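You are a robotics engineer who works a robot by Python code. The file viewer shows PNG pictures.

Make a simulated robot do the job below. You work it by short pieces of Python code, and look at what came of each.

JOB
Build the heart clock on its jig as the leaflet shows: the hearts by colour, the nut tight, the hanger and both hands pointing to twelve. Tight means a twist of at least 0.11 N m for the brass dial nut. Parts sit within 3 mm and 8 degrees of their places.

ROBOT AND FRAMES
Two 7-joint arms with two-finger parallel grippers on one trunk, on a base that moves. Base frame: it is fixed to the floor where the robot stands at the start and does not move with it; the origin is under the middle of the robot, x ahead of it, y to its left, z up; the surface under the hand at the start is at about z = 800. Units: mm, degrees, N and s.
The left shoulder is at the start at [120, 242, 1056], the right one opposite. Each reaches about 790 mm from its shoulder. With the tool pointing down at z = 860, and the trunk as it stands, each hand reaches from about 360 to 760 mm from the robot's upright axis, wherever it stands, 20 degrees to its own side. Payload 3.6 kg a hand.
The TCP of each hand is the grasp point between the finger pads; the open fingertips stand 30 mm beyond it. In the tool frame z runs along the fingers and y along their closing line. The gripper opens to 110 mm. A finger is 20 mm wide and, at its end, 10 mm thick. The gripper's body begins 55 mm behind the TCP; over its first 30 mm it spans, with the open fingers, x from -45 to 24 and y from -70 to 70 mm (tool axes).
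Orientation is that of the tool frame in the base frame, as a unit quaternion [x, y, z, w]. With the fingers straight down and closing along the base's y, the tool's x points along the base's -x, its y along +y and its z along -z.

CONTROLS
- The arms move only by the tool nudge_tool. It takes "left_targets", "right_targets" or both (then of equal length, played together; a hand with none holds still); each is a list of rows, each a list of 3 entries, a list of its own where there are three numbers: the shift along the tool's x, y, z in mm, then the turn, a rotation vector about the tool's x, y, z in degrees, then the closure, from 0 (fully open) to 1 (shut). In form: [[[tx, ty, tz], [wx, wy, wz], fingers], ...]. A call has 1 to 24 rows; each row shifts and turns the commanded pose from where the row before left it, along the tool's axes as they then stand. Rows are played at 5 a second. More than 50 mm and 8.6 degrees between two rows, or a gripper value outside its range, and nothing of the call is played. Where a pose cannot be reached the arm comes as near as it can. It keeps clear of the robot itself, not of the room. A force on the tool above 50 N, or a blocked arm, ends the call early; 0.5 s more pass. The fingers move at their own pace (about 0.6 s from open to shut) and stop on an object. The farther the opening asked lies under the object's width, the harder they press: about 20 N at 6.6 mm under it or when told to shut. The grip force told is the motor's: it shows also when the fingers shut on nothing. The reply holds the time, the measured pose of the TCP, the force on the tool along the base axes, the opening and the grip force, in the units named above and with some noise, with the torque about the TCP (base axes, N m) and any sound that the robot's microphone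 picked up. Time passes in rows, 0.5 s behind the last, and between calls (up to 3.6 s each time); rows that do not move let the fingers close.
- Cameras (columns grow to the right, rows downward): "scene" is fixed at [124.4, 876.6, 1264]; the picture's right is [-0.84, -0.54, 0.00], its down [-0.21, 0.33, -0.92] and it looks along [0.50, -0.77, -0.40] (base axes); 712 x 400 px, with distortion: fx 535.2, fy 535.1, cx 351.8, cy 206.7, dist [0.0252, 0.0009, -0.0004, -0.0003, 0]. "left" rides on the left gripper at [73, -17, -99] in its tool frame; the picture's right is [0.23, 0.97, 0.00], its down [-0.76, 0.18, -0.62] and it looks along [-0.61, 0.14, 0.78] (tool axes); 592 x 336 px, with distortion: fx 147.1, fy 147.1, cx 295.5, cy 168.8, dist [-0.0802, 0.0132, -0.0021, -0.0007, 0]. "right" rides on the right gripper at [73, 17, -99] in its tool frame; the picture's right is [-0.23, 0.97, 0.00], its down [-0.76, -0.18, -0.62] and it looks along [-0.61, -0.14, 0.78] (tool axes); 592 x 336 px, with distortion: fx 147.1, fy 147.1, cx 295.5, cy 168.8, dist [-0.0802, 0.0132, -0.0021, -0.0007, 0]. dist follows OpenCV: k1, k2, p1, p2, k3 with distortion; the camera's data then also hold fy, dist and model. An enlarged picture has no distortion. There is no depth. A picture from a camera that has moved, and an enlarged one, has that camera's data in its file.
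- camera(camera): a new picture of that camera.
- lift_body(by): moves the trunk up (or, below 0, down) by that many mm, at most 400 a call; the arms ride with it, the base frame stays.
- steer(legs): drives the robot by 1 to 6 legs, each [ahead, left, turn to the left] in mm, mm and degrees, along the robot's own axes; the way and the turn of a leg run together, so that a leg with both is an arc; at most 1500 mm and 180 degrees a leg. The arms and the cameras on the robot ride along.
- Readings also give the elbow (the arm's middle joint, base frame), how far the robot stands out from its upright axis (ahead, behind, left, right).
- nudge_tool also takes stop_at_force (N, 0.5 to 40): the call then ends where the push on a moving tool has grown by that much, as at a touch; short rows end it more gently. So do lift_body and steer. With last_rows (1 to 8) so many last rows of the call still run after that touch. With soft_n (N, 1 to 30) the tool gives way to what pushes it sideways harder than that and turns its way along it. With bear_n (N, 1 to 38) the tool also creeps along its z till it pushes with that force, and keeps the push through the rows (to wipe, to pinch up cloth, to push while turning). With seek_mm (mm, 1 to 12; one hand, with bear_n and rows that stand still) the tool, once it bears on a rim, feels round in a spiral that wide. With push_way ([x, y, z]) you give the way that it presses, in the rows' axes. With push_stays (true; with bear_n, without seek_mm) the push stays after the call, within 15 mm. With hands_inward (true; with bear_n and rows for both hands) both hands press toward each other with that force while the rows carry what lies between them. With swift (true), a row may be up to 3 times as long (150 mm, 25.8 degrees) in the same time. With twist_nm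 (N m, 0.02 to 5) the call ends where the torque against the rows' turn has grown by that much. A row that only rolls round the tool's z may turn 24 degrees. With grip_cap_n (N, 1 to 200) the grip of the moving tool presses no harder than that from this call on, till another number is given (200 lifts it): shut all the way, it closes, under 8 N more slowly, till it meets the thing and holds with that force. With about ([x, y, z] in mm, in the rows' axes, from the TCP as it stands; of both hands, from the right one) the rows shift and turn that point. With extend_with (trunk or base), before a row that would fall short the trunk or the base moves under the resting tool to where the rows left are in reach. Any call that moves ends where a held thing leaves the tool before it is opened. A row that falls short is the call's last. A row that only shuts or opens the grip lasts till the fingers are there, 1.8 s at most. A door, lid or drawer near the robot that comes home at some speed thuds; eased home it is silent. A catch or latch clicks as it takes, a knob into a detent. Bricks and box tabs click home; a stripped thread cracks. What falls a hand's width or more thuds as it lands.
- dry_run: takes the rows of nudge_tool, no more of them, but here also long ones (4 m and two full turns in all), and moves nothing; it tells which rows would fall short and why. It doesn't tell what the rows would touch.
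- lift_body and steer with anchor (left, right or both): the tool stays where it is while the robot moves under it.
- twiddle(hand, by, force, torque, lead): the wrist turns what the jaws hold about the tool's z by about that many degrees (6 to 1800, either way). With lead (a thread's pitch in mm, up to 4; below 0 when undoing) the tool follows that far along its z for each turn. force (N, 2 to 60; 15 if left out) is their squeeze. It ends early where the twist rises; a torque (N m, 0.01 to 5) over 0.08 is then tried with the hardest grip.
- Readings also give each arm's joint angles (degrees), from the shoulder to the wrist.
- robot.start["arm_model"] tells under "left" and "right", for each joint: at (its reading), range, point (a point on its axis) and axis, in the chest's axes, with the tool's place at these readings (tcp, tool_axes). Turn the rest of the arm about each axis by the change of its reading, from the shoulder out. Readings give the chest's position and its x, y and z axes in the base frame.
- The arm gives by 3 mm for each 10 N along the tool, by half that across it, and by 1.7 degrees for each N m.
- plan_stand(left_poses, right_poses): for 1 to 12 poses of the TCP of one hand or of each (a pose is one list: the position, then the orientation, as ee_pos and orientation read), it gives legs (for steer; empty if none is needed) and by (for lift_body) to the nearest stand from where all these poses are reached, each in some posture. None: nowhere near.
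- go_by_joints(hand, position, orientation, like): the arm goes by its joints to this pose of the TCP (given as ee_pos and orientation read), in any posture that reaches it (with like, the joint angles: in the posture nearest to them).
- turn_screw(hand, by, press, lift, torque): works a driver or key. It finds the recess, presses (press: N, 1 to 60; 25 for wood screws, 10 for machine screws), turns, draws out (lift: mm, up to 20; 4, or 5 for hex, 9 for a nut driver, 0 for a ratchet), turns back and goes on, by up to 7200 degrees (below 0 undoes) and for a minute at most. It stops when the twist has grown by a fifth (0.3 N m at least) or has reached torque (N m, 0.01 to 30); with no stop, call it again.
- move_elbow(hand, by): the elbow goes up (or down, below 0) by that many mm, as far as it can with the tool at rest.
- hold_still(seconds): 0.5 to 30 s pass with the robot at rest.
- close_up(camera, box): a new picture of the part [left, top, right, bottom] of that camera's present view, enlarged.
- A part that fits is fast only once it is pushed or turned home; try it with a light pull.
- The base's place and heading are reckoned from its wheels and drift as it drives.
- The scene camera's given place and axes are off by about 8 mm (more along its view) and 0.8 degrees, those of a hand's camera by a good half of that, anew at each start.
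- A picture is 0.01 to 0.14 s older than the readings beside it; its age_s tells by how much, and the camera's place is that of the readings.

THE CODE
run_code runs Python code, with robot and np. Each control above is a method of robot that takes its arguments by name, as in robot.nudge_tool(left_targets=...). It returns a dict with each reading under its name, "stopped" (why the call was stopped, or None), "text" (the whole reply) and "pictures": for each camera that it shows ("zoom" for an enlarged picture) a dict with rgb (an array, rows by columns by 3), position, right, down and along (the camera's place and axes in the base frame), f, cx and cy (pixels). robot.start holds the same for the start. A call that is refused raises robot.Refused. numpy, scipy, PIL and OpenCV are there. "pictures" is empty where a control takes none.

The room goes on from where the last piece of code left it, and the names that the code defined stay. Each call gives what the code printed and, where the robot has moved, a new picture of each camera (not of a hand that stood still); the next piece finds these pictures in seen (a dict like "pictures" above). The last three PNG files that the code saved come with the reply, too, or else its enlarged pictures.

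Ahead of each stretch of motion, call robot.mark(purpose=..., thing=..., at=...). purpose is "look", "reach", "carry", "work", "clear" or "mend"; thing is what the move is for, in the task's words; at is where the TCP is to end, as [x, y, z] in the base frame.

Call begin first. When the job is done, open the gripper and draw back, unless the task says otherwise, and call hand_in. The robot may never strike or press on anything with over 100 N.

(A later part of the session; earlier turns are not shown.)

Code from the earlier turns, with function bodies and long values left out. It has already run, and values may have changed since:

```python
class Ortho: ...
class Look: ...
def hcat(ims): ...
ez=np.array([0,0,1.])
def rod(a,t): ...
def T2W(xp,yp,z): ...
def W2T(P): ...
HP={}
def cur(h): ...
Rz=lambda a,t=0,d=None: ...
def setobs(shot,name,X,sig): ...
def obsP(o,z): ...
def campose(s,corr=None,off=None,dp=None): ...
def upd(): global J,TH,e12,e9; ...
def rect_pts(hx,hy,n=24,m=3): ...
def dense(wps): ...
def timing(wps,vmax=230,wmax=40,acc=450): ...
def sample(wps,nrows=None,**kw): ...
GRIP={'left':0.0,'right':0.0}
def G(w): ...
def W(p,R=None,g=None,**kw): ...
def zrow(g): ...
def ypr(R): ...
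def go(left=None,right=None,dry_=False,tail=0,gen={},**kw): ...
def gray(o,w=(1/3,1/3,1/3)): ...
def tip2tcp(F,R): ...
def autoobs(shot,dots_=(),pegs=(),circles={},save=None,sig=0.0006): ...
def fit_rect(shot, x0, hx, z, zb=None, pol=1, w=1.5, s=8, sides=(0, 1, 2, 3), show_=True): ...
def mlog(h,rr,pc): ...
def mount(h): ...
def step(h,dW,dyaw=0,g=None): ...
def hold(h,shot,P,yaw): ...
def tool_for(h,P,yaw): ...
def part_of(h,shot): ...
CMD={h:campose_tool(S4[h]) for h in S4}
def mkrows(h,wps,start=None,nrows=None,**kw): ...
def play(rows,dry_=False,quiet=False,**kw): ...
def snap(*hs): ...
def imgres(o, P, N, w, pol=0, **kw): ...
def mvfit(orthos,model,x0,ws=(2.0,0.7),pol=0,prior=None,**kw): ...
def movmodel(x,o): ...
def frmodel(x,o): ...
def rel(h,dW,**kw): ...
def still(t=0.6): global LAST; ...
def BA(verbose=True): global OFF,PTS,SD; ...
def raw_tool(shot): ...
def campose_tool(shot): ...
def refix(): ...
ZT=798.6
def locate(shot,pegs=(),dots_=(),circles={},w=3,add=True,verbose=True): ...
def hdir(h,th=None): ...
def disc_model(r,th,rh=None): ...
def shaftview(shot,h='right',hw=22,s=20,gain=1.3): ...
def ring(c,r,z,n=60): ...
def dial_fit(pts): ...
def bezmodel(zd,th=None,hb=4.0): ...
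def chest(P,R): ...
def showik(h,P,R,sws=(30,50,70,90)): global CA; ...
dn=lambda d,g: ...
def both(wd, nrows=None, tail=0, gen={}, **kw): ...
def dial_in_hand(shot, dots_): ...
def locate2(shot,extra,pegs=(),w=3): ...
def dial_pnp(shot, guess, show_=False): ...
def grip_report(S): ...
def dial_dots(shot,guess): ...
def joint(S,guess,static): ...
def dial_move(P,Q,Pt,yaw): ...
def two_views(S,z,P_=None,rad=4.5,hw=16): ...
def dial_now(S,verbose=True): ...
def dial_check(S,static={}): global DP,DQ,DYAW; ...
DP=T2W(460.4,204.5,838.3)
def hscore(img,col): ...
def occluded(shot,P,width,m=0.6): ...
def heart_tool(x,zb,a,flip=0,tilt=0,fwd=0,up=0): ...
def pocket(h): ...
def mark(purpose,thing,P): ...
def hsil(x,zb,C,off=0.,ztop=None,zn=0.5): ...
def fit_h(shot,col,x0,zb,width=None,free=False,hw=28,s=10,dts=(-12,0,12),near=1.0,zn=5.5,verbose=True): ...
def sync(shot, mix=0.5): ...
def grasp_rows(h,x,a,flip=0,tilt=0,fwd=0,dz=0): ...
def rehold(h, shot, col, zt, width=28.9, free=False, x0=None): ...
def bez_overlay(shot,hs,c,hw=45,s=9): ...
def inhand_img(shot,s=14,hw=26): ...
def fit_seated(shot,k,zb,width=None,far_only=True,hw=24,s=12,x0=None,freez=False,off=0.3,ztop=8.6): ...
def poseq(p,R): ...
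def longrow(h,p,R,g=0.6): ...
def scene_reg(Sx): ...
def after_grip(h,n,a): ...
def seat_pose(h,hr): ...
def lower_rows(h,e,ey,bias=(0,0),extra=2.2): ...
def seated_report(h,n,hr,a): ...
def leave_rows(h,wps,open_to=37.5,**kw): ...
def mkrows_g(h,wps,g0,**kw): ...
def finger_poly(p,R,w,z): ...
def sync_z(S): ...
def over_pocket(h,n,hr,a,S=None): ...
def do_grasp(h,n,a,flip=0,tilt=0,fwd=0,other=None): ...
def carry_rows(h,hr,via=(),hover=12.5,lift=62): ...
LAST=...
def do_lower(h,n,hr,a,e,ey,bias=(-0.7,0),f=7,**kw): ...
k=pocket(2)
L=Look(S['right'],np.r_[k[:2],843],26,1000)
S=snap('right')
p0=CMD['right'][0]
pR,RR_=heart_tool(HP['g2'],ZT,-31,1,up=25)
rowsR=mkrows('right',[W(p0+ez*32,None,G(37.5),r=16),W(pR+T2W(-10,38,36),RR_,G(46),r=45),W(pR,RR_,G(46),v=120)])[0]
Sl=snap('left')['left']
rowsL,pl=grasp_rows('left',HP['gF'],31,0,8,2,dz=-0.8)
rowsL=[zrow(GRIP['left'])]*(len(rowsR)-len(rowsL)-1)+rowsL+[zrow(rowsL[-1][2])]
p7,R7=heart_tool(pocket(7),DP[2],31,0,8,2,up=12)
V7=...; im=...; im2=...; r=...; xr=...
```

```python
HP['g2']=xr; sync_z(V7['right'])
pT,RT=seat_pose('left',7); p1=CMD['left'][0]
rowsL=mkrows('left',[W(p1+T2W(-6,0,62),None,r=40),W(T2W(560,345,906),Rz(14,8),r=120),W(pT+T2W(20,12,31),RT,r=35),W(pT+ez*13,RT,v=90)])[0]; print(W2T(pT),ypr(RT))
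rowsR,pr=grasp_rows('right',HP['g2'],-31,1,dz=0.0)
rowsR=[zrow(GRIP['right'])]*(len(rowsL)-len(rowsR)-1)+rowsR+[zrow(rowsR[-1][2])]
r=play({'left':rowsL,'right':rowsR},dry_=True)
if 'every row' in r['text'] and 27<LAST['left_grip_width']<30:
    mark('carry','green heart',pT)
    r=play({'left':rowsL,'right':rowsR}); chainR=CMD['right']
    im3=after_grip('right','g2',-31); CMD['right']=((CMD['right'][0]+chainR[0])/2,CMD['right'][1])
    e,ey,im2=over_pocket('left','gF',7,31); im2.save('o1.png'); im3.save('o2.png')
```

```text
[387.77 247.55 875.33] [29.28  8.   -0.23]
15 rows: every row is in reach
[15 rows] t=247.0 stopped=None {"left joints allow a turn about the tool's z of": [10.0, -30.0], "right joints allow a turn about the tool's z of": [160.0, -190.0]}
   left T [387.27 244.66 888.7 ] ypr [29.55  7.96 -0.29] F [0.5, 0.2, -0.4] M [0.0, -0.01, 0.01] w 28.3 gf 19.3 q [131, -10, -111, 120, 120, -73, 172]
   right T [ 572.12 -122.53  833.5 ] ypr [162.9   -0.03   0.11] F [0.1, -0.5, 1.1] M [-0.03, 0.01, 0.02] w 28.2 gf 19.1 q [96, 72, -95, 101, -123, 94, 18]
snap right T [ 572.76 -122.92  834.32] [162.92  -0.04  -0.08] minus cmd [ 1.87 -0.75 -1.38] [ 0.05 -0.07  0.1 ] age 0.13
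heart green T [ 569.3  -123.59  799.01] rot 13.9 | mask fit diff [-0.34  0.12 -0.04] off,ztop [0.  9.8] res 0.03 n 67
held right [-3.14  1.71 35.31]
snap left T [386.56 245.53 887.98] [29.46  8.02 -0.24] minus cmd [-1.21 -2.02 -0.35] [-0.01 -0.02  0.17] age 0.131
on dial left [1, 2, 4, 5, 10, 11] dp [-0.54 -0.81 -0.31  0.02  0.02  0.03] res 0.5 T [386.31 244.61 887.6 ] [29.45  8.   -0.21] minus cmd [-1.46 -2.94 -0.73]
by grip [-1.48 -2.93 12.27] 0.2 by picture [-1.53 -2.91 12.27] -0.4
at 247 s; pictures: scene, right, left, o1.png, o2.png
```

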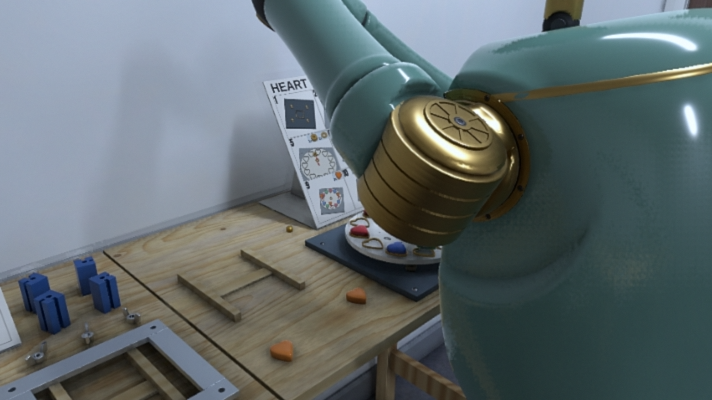

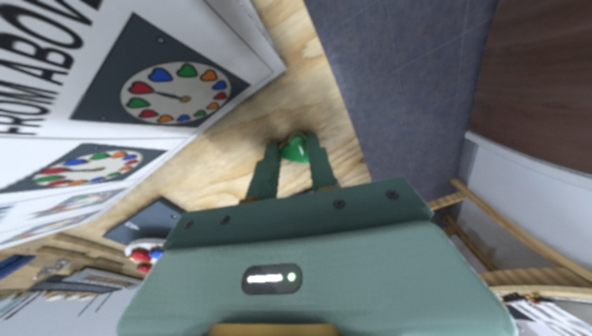

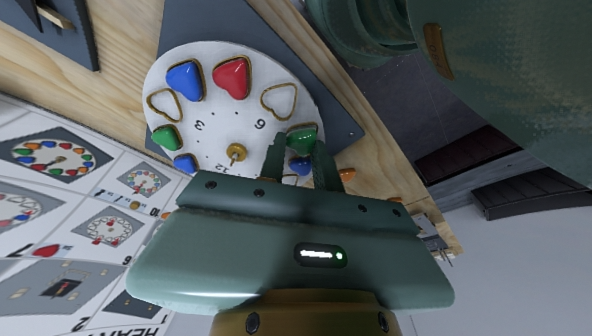

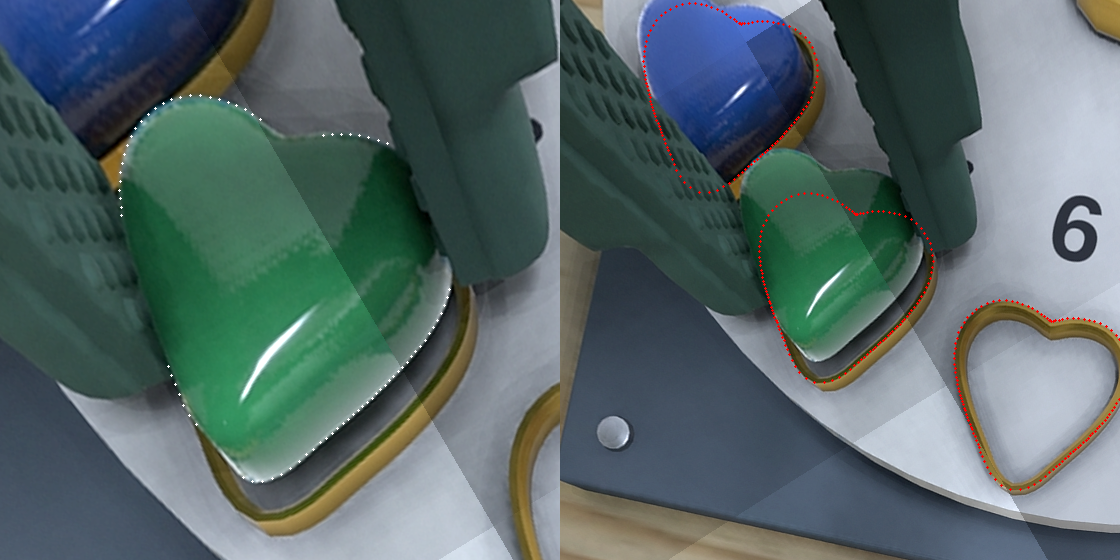

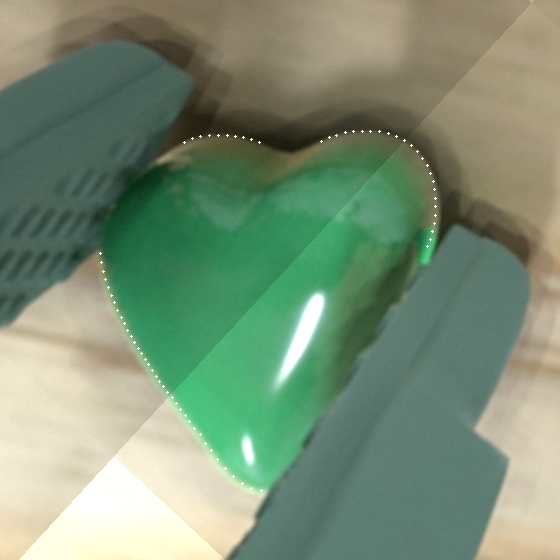

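```python
def lower_rows(h,e,ey,bias=(0,0),extra=2.2):
    p,R=CMD[h]; d=np.r_[-e[:2],0]+T2W(bias[0],bias[1],0); R2_=rod(ez,np.radians(-ey))@R
    return mkrows(h,[W(p+d-ez*max(e[2]-6.0,0.5),R2_,r=1.5,v=25),W(p+d-ez*(e[2]+extra),R2_,v=14)])[0],p+d-ez*e[2]
S,e=do_lower('left','gF',7,31,e,ey,bias=(-0.6,-0.2),f=6,soft_n=2)
```

```text
[5 rows] t=248.4 stopped=stopped in row 5 (left hand): the force on the tool changed by as much as was asked; the commanded pose now lies on the row's line, as far along as the tool got {"left joints allow a turn about the tool's z of": [10.0, -20.0], 'stopped in row 5 (left hand)': "the force on the tool changed by as much as was asked; the commanded pose now lies on the row's line, as far along as the tool got"}
   left T [387.06 247.99 876.7 ] ypr [28.96  7.96 -0.24] F [-0.1, 0.0, 0.9] M [0.01, 0.0, -0.03] w 28.3 gf 19.7 q [130, -10, -112, 120, 118, -72, 172]
snap left T [388.21 247.72 876.43] [28.85  8.03 -0.12] minus cmd [ 1.15 -0.27 -0.27] [ 0.14 -0.03 -0.09] age 0.132
on dial left [1, 2, 4, 5] dp [-0.25 -0.48  0.12  0.02  0.06 -0.04] res 0.8 T [388.1  247.43 875.97] [28.92  8.   -0.11] minus cmd [ 1.03 -0.56 -0.73]
by grip [ 0.3  -0.05  0.64] -0.3
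at 248 s; pictures: scene, left, o1.png
```

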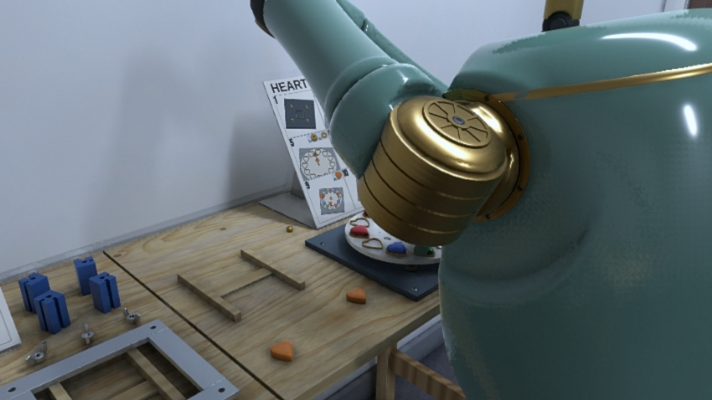

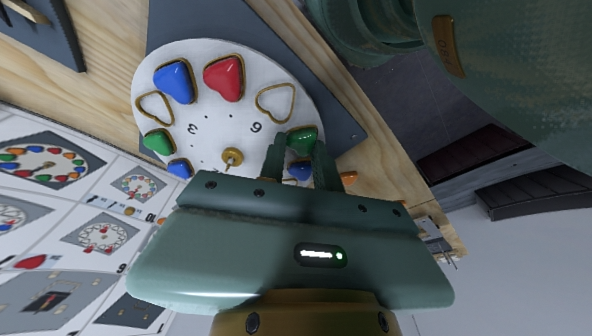

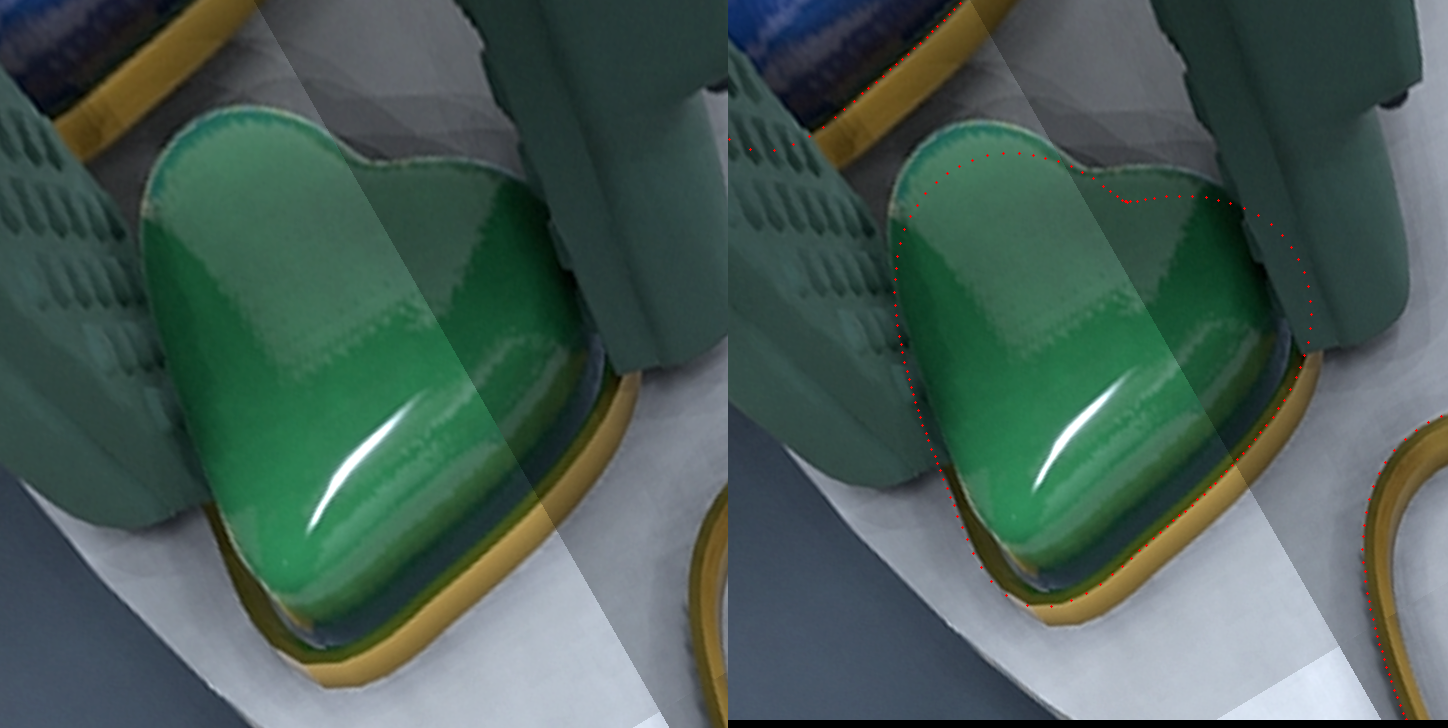

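```python
p0=CMD['left'][0]
pO,RO=heart_tool(HP['o2'],ZT,-31,up=24); print(W2T(pO),ypr(RO))
rowsL=leave_rows('left',[W(p0+ez*32,None,G(37.5),r=16),W(pO+T2W(0,-22,42),RO,G(46),r=40),W(pO,RO,G(46),v=120)])
rr,pT=carry_rows('right',11)
rowsR=[zrow(GRIP['right'])]*1+rr
print(len(rowsL),len(rowsR))
r=play({'left':rowsL,'right':rowsR},dry_=True)
if 'every row' in r['text'] and 27<LAST['right_grip_width']<30:
    mark('carry','green heart',pT)
    r=play({'left':rowsL,'right':rowsR})
    e,ey,im2=over_pocket('right','g2',11,-31); im2.save('o1.png')
```

```text
[410.59 385.05 859.7 ] [-34.  -0.   0.]
seat [539.5  245.27 873.61] [147.57  -0.04  -0.08]
15 15
15 rows: left hand would fall short: row 5, 6, 7, 8, 9, 10, 11, 12, 13, 14, 15 (row 5: the arm would meet the robot's body; short by 8.0 mm and 5.0 degrees; another posture of the arm reaches the last pose; with extend_with the robot looks for a place from which the rows are in reach)
at 248 s; pictures: scene
```

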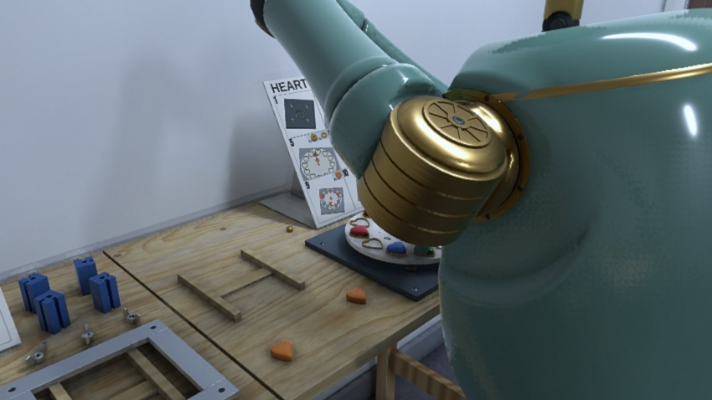

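```python
RLc=CMD['left'][1]
opts={}
for xo in (420,440):
    rowsL=leave_rows('left',[W(p0+T2W(3,2,32),None,G(37.5),r=16),W(T2W(xo,300,907),Rz(12,4),G(42),r=50),W(pO+T2W(8,-12,36),RO,G(46),r=35),W(pO,RO,G(46),v=120)])
    opts[xo]=rowsL; r=play({'left':rowsL,'right':rowsR},dry_=True)
```

```text
15 rows: every row is in reach
15 rows: every row is in reach
at 248 s; pictures: scene
```

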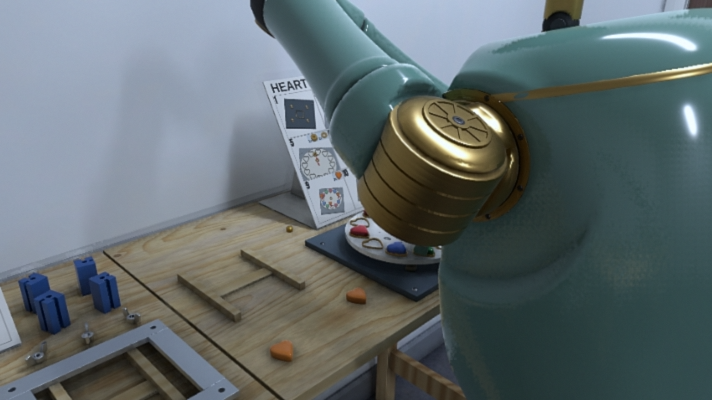

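```python
mark('carry','green heart',pT)
r=play({'left':opts[420],'right':rowsR})
e,ey,im2=over_pocket('right','g2',11,-31); im2.save('o1.png')
```

```text
[15 rows] t=252.3 stopped=None {"left joints allow a turn about the tool's z of": [310.0, -80.0], "right joints allow a turn about the tool's z of": [110.0, -260.0]}
   left T [409.82 385.22 858.4 ] ypr [-33.83  -0.02  -0.26] F [0.0, 1.2, 0.1] M [0.03, 0.0, 0.02] w 46.2 gf 0.1 q [114, 27, -112, 137, 109, -85, 99]
   right T [540.03 244.71 883.8 ] ypr [147.71   0.27   0.24] F [-0.5, -1.2, 0.4] M [-0.02, 0.01, 0.01] w 28.2 gf 19.5 q [97, 22, -87, 107, -132, 112, 80]
snap right T [542.18 244.28 885.61] [147.86   0.32   0.15] minus cmd [ 2.68 -0.99 -0.5 ] [0.09 0.42 0.29] age 0.126
on dial right [1, 2, 4] dp [ 0.1   0.53  1.06 -0.02 -0.03 -0.01] res 0.4 T [541.37 245.04 885.13] [147.85   0.33   0.12] minus cmd [ 1.87 -0.23 -0.98]
by grip [ 1.61 -0.23 11.55] 0.3 by picture [ 1.45 -0.3  11.55] -0.1
at 252 s; pictures: scene, right, left, o1.png
```

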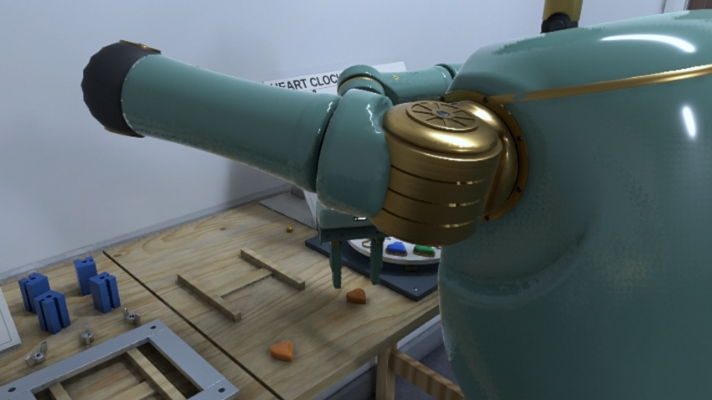

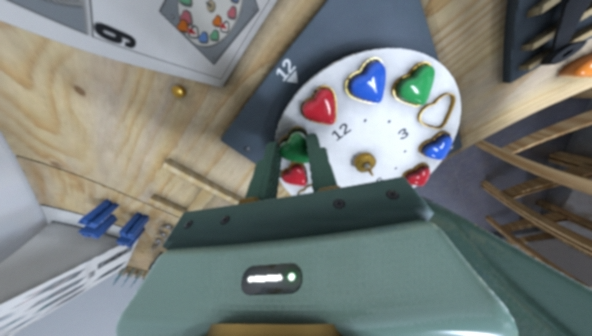

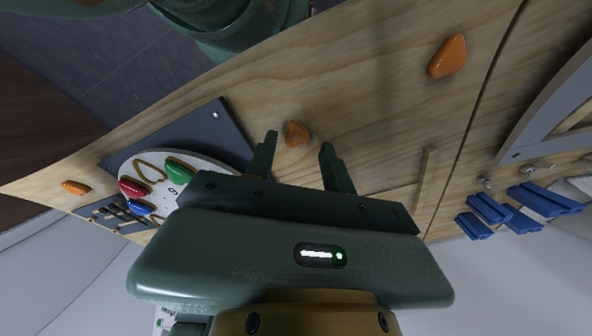

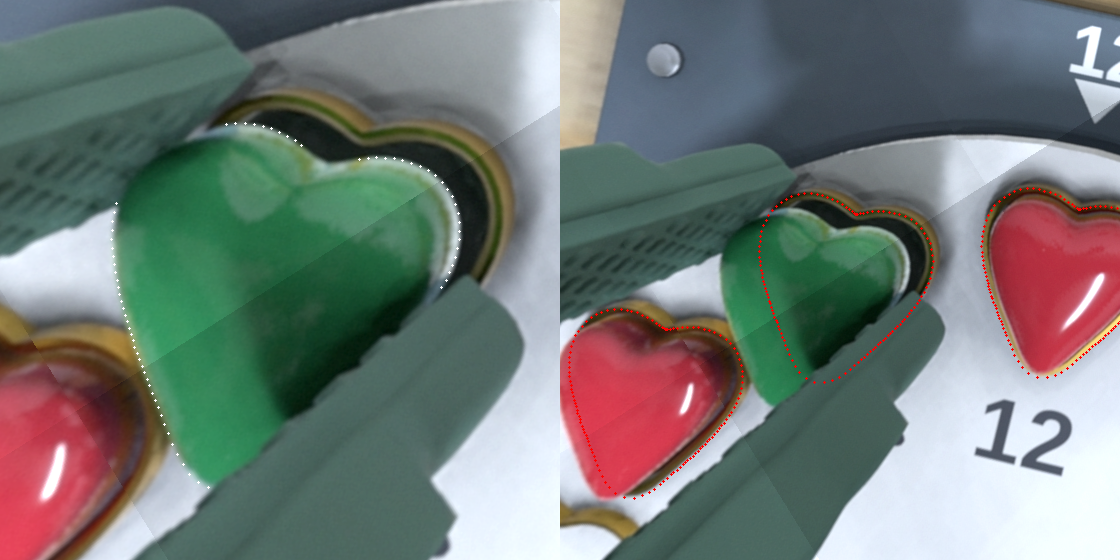

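```python
S,e=do_lower('right','g2',11,-31,e,ey,bias=(-1.0,-0.8),f=6,soft_n=2)
```

```text
[5 rows] t=253.7 stopped=stopped in row 5 (right hand): the force on the tool changed by as much as was asked; the commanded pose now lies on the row's line, as far along as the tool got {"right joints allow a turn about the tool's z of": [110.0, -260.0], 'stopped in row 5 (right hand)': "the force on the tool changed by as much as was asked; the commanded pose now lies on the row's line, as far along as the tool got"}
   right T [538.85 243.53 878.8 ] ypr [147.2    0.27   0.24] F [0.6, 0.3, 0.0] M [0.0, -0.05, 0.02] w 28.2 gf 20.4 q [96, 23, -88, 108, -133, 112, 81]
snap right T [540.66 242.64 878.23] [147.25   0.27   0.21] minus cmd [ 1.81 -0.89 -0.57] [ 0.02 -0.02  0.05] age 0.124
on dial right [1, 2, 4] dp [-0.11  1.16  1.14 -0.05 -0.01 -0.01] res 0.6 T [539.58 243.95 878.13] [147.25   0.31   0.18] minus cmd [ 0.72  0.42 -0.67]
by grip [-0.18 -1.31  4.54] -0.3
at 254 s; pictures: scene, right, o1.png
```

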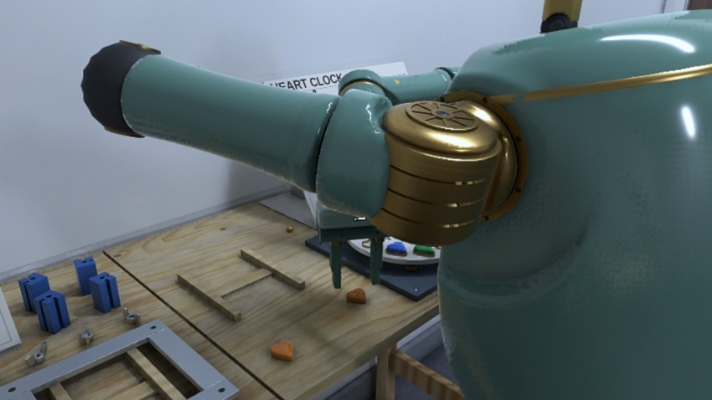

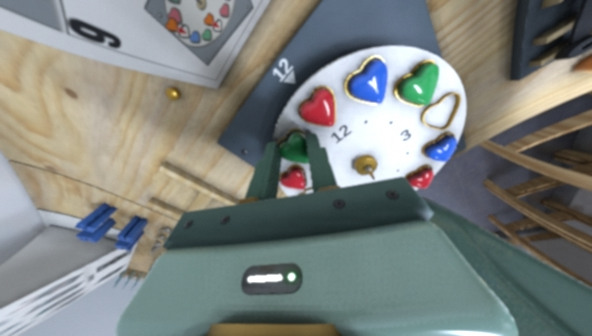

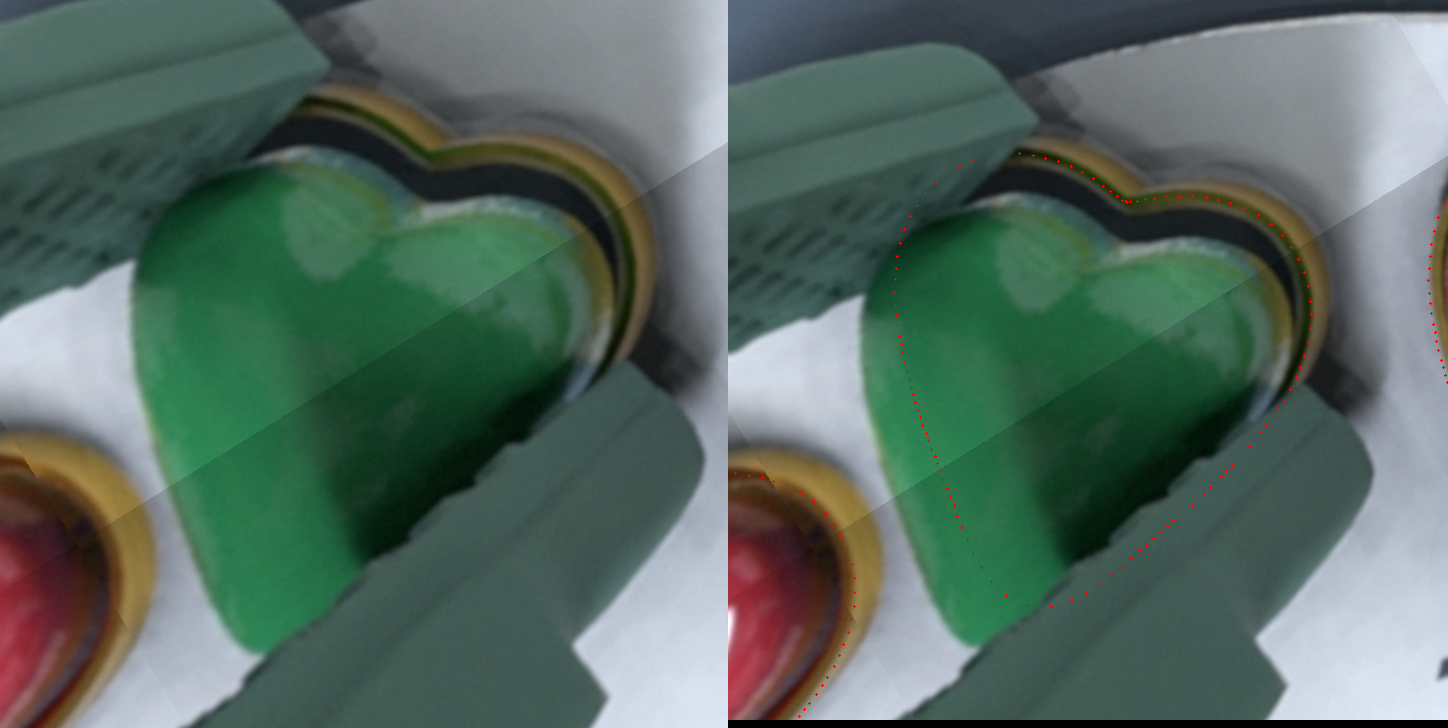

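```python
d=T2W(0.3,1.15,0)
rows=[step('right',d-ez*0.2),step('right',-ez*2.6),step('right',-ez*2.6),step('right',-ez*2.6)]
mark('carry','green heart',CMD['right'][0]+d-ez*4.2)
r=play({'right':rows},stop_at_force=6)
S,e=seated_report('right','g2',11,-31)
hcat([inhand_img(S['right']),bez_overlay(S['right'],(10,11,12),pocket(11),30,12)]).save('o1.png')
```

```text
[4 rows] t=255.2 stopped=stopped in row 4 (right hand): the force on the tool changed by as much as was asked; the commanded pose now lies on the row's line, as far along as the tool got {"right joints allow a turn about the tool's z of": [110.0, -260.0], 'stopped in row 4 (right hand)': "the force on the tool changed by as much as was asked; the commanded pose now lies on the row's line, as far along as the tool got"}
   right T [541.01 244.92 875.1 ] ypr [147.2    0.17   0.19] F [0.1, 0.9, 2.3] M [0.02, -0.07, 0.0] w 28.2 gf 19.9 q [96, 22, -88, 107, -133, 112, 81]
snap right T [539.65 244.55 875.26] [147.17   0.19   0.1 ] minus cmd [-1.36 -0.36  0.16] [ 0.08 -0.05 -0.02] age 0.112
on dial right [1, 2, 4] dp [-1.44 -0.85  0.16  0.01  0.01 -0.08] res 0.8 T [541.09 245.12 874.58] [147.24   0.17   0.06] minus cmd [ 0.08  0.21 -0.52]
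by grip [ 1.44 -0.13  0.99] -0.3
at 255 s; pictures: scene, right, o1.png
```

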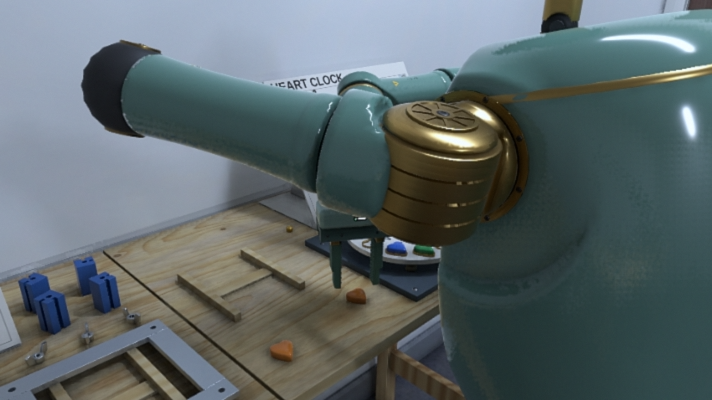

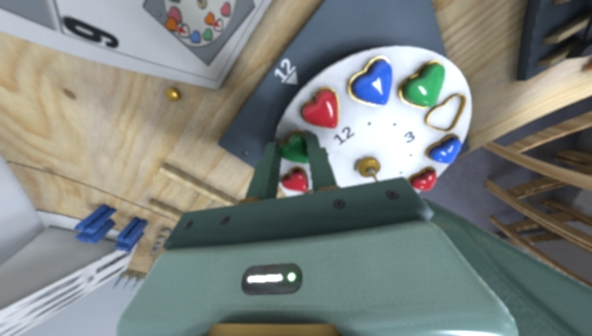

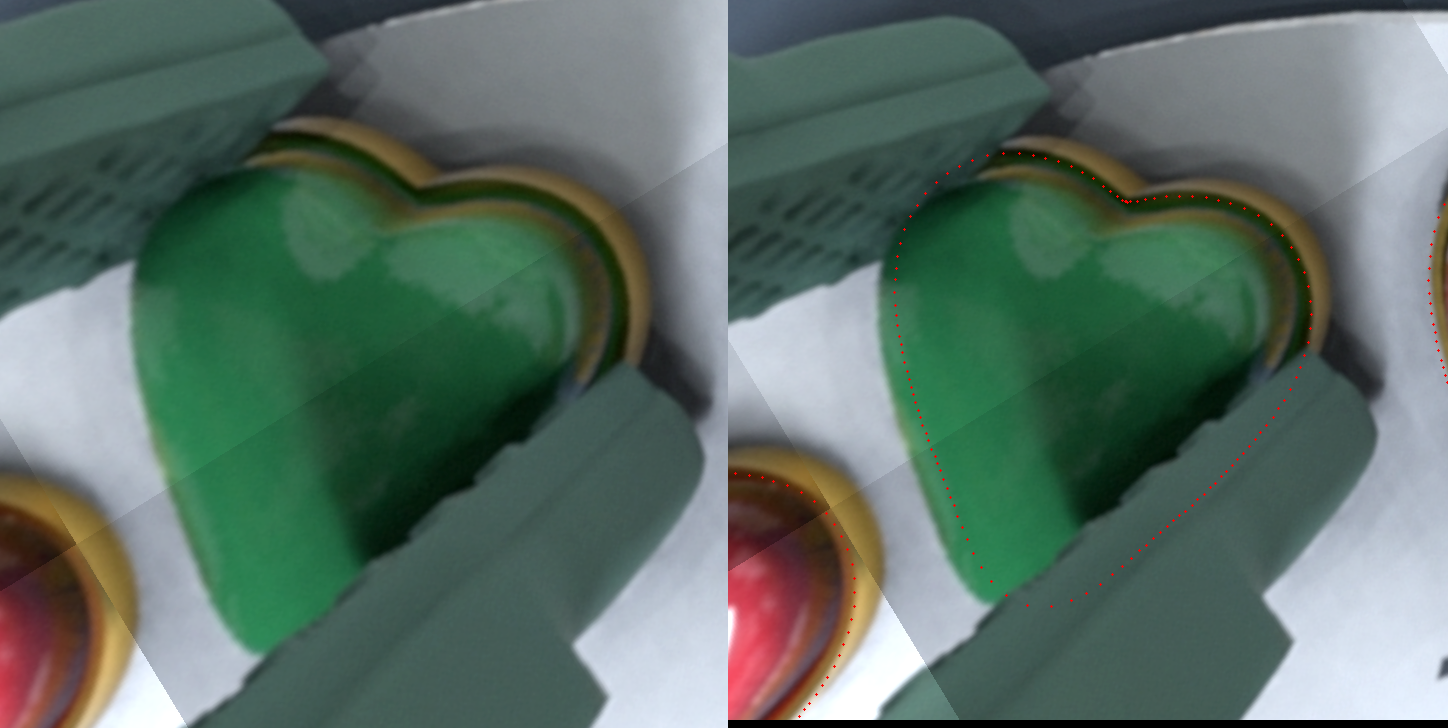

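```python
p0=CMD['right'][0]
pR,RR_=heart_tool(HP['o3'],ZT,31,1,0,1.0,up=24); print(W2T(pR),ypr(RR_))
rowsR=leave_rows('right',[W(p0+ez*32,None,G(37.5),r=16),W(T2W(505,100,906),Rz(-178),G(44),r=100),W(T2W(462,0,902),Rz(-152),G(46))])
r=play({'right':rowsR},dry_=True)
if 'every row' in r['text']:
    mark('reach','orange heart',pR-ez*24)
    r=play({'right':rowsR})
    LAST=r=robot.lift_body(by=135,anchor='both')
    print(r['stopped'],r['time_s'],r['chest position'],[(W2T(cur(h)[0]),r[h+'_joint angles']) for h in ('left','right')])
    V8=snap('left','right'); xl,im=fit_h(V8['left'],'orange',HP['o2'],ZT,width=46)
    dial_now({'right':V8['right']})
    o=Ortho(V8['right'],815,T2W(445,-12,0)[:2],[55,45],10); o.pil(10,1.5,0.8).save('o2.png'); im.save('o1.png')
```

```text
[364.46 -30.31 859.7 ] [-147.71   -0.      0.  ]
13 rows: every row is in reach
[13 rows] t=258.5 stopped=None {"right joints allow a turn about the tool's z of": [170.0, -180.0]}
   right T [457.57   0.51 902.3 ] ypr [-151.79    0.26    0.2 ] F [-0.3, -1.1, -0.6] M [0.03, -0.01, -0.02] w 45.2 gf 0.1 q [108, 74, -97, 137, -125, 106, 1]
None 261.2 [180.1, 257.1, 1239.7] [(array([409.37, 385.43, 858.4 ]), [88.2, 24.4, -120.3, 117.4, 87.8, -76.0, 87.3]), (array([457.47,   0.49, 901.8 ]), [86.0, 63.9, -107.6, 119.9, -131.7, 83.0, 8.4])]
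snap left T [409.92 385.83 860.1 ] [-33.86   0.02  -0.17] minus cmd [-0.67  0.78  0.4 ] [-0.13  0.11  0.14] age 0.135
snap right T [459.38   0.01 902.2 ] [-151.88    0.39    0.11] minus cmd [-2.62  0.01  0.2 ] [-0.22  0.35  0.12] age 0.133
heart orange T [410.51 382.5  798.6 ] rot -1.9 | mask fit diff [ 0.15 -0.22 -0.63] off,ztop [0.24 9.8 ] res 0.04 n 93
on dial right [1, 2, 4, 5, 7, 8, 10, 11] dp [-0.36 -0.79  1.01  0.01  0.09 -0.01] res 0.6 T [459.34   0.17 900.9 ] [-151.82    0.39    0.18] minus cmd [-2.66  0.17 -1.1 ]
at 261 s; pictures: scene, right, o2.png, o1.png
```

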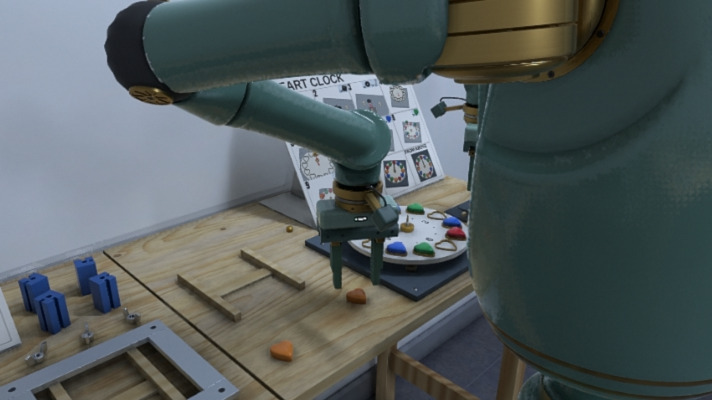

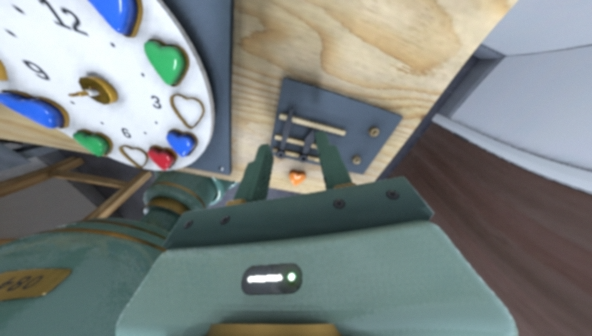

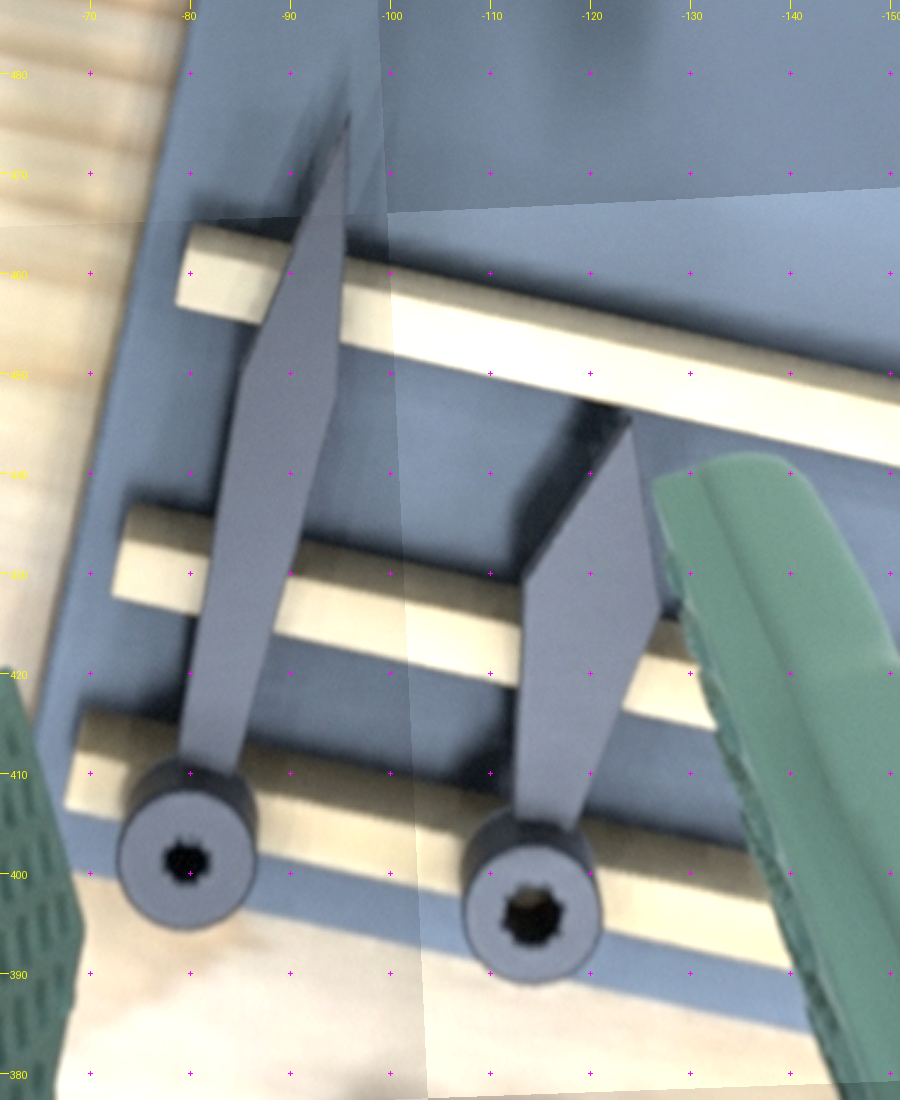

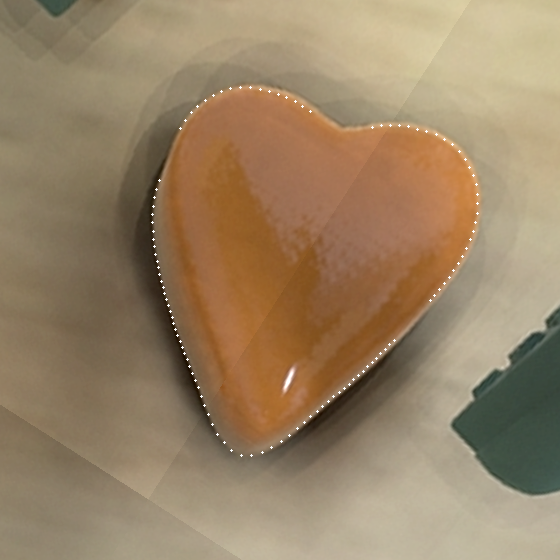

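```python
HP['o2']=xl; sync_z(V8['left']); CMD['right']=((campose_tool(V8['right'])[0]+CMD['right'][0])/2,campose_tool(V8['right'])[1])
rowsL,pl=grasp_rows('left',HP['o2'],-31,dz=0.0)
rowsR=mkrows('right',[W(pR+T2W(18,6,28),RR_,G(46),r=30),W(pR,RR_,G(46),v=120)])[0]
rowsL=[zrow(GRIP['left'])]*max(0,len(rowsR)-len(rowsL)-1)+rowsL+[zrow(rowsL[-1][2])]
r=play({'left':rowsL,'right':rowsR},dry_=True)
if 'every row' in r['text']:
    mark('reach','orange heart',pl)
    r=play({'left':rowsL,'right':rowsR}); chainL=CMD['left']
    im=after_grip('left','o2',-31); CMD['left']=((CMD['left'][0]+chainL[0])/2,CMD['left'][1])
    V9=snap('right'); xr,im2=fit_h(V9['right'],'orange',HP['o3'],ZT,width=46); hcat([im,im2]).save('o1.png')
    o=Ortho(V9['right'],815,T2W(445,-12,0)[:2],[55,45],10); o.pil(10,1.5,0.8).save('o2.png')
```

```text
6 rows: every row is in reach
[6 rows] t=262.9 stopped=None {"left joints allow a turn about the tool's z of": [260.0, -80.0], "right joints allow a turn about the tool's z of": [160.0, -190.0]}
   left T [414.17 383.09 835.8 ] ypr [-32.95  -0.24   0.27] F [-1.0, -0.7, 0.3] M [0.03, 0.04, 0.0] w 28.1 gf 19.9 q [85, 23, -121, 113, 85, -75, 87]
   right T [360.95 -31.48 861.8 ] ypr [-147.96   -0.06   -0.34] F [0.6, 0.1, -0.9] M [0.05, 0.01, 0.05] w 45.2 gf 0.1 q [77, 77, -113, 132, -145, 74, 12]
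snap left T [414.45 383.85 836.11] [-33.09  -0.16   0.29] minus cmd [1.68 0.06 0.41] [ 0.31 -0.09 -0.14] age 0.109
heart orange T [410.7  384.2  798.76] rot -2.0 | mask fit diff [-0.31 -0.16  0.81] off,ztop [0.15 9.8 ] res 0.05 n 75
held left [ 3.23 -1.94 37.35]
snap right T [362.39 -30.28 860.86] [-148.01   -0.08   -0.42] minus cmd [-2.07  0.03  1.16] [ 0.42  0.07 -0.3 ] age 0.108
heart orange T [362.96 -29.92 798.6 ] rot 2.6 | mask fit diff [ 0.08 -0.17  0.35] off,ztop [0.08 9.8 ] res 0.07 n 100
at 263 s; pictures: scene, right, left, o1.png, o2.png
```

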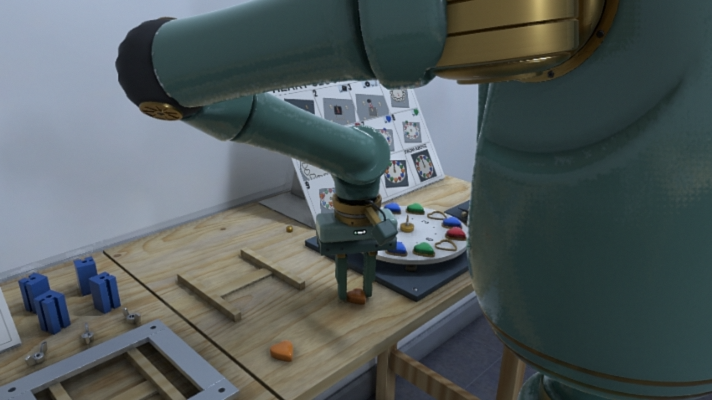

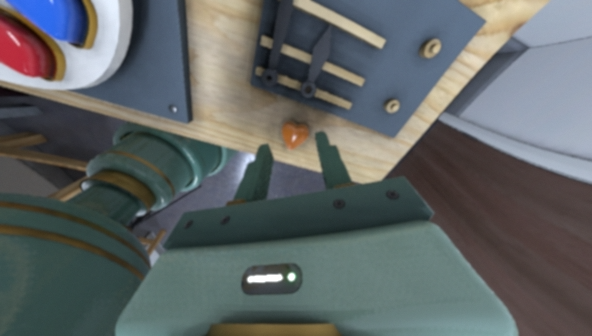

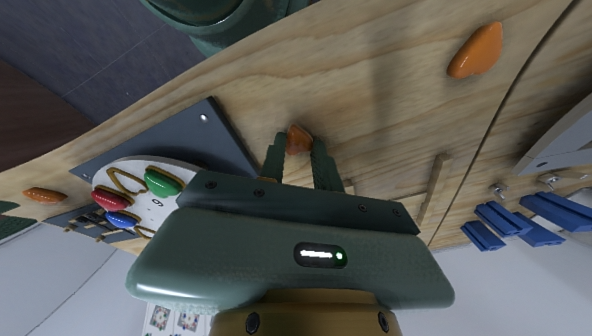

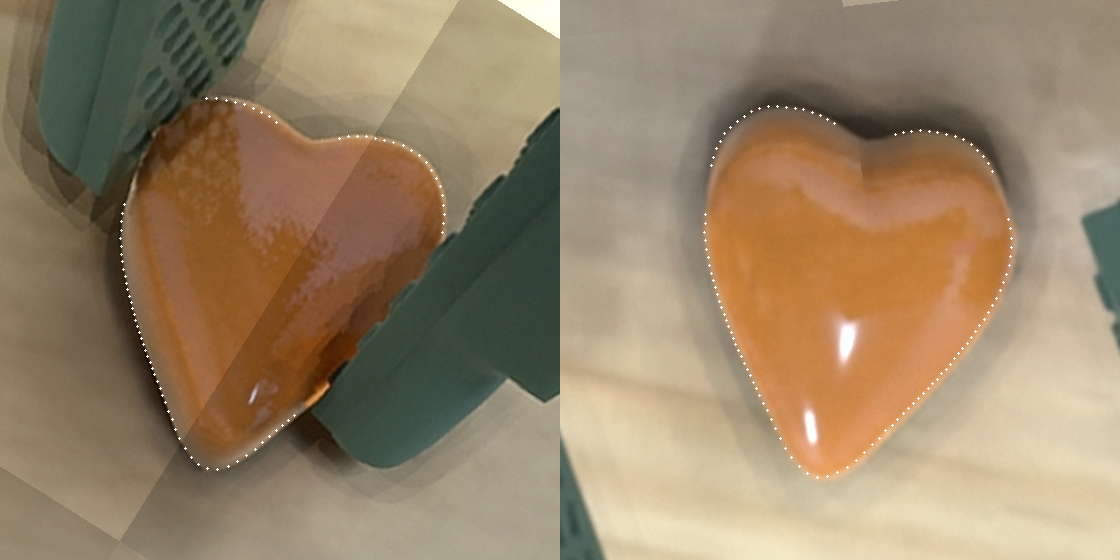

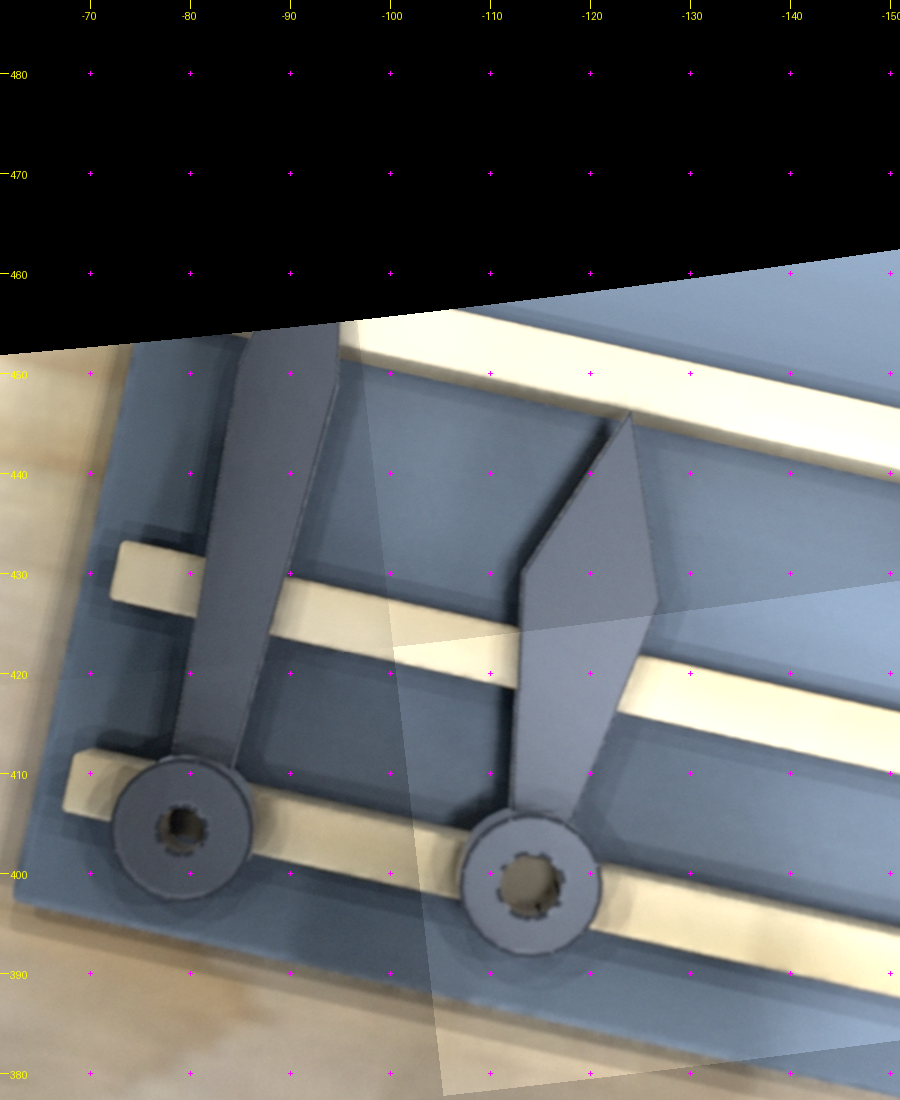

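```python
HP['o3']=xr; sync_z(V9['right'])
pT,RT=seat_pose('left',9); p1=CMD['left'][0]; src=p1-pT; src[2]=0; src/=np.linalg.norm(src)
rowsL=mkrows('left',[W(p1+ez*66,None,r=32),W(pT+ez*31+src*18,RT,r=28),W(pT+ez*13,RT,v=90)])[0]; print(W2T(pT),ypr(RT))
rowsR,pr=grasp_rows('right',HP['o3'],31,1,0,1.0,dz=0.4)
rowsR=[zrow(GRIP['right'])]*(len(rowsL)-len(rowsR)-1)+rowsR+[zrow(rowsR[-1][2])]
r=play({'left':rowsL,'right':rowsR},dry_=True)
if 'every row' in r['text'] and 27<LAST['left_grip_width']<30:
    mark('carry','orange heart',pT)
    r=play({'left':rowsL,'right':rowsR}); chainR=CMD['right']
    im3=after_grip('right','o3',31); CMD['right']=((CMD['right'][0]+chainR[0])/2,CMD['right'][1])
    e,ey,im2=over_pocket('left','o2',9,-31); im2.save('o1.png'); im3.save('o2.png')
```

```text
[466.4  290.15 875.66] [-32.57  -0.16   0.29]
8 rows: every row is in reach
[8 rows] t=265.0 stopped=None {"left joints allow a turn about the tool's z of": [260.0, -90.0], "right joints allow a turn about the tool's z of": [170.0, -200.0]}
   left T [465.93 289.63 889.5 ] ypr [-32.55   0.12   0.3 ] F [-0.3, 0.0, -0.3] M [-0.02, -0.02, 0.0] w 28.1 gf 19.7 q [91, 8, -114, 98, 103, -79, 83]
   right T [364.02 -29.59 835.9 ] ypr [-146.35   -0.11    0.02] F [0.3, 0.4, -0.4] M [0.03, 0.02, 0.02] w 28.1 gf 19.7 q [73, 74, -114, 128, -147, 71, 13]
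snap right T [364.34 -31.49 836.45] [-146.21   -0.06    0.03] minus cmd [-1.74 -0.86  0.35] [-0.01 -0.06  0.18] age 0.138
heart orange T [360.49 -30.97 798.87] rot 3.1 | mask fit diff [ 0.16 -0.27  0.52] off,ztop [0.15 9.8 ] res 0.04 n 72
held right [-2.95 -2.59 37.57]
snap left T [464.88 289.24 889.96] [-32.61   0.12   0.26] minus cmd [-1.52 -0.91  1.3 ] [-0.22 -0.18 -0.04] age 0.106
on dial left [4, 5, 7, 8] dp [-0.   -0.03  1.53 -0.    0.07 -0.  ] res 0.5 T [465.81 289.06 888.75] [-32.57   0.11   0.3 ] minus cmd [-0.59 -1.09  0.1 ]
by grip [-0.44 -1.17 13.08] 0.0 by picture [-0.45 -1.26 13.08] -0.1
at 265 s; pictures: scene, right, left, o1.png, o2.png
```

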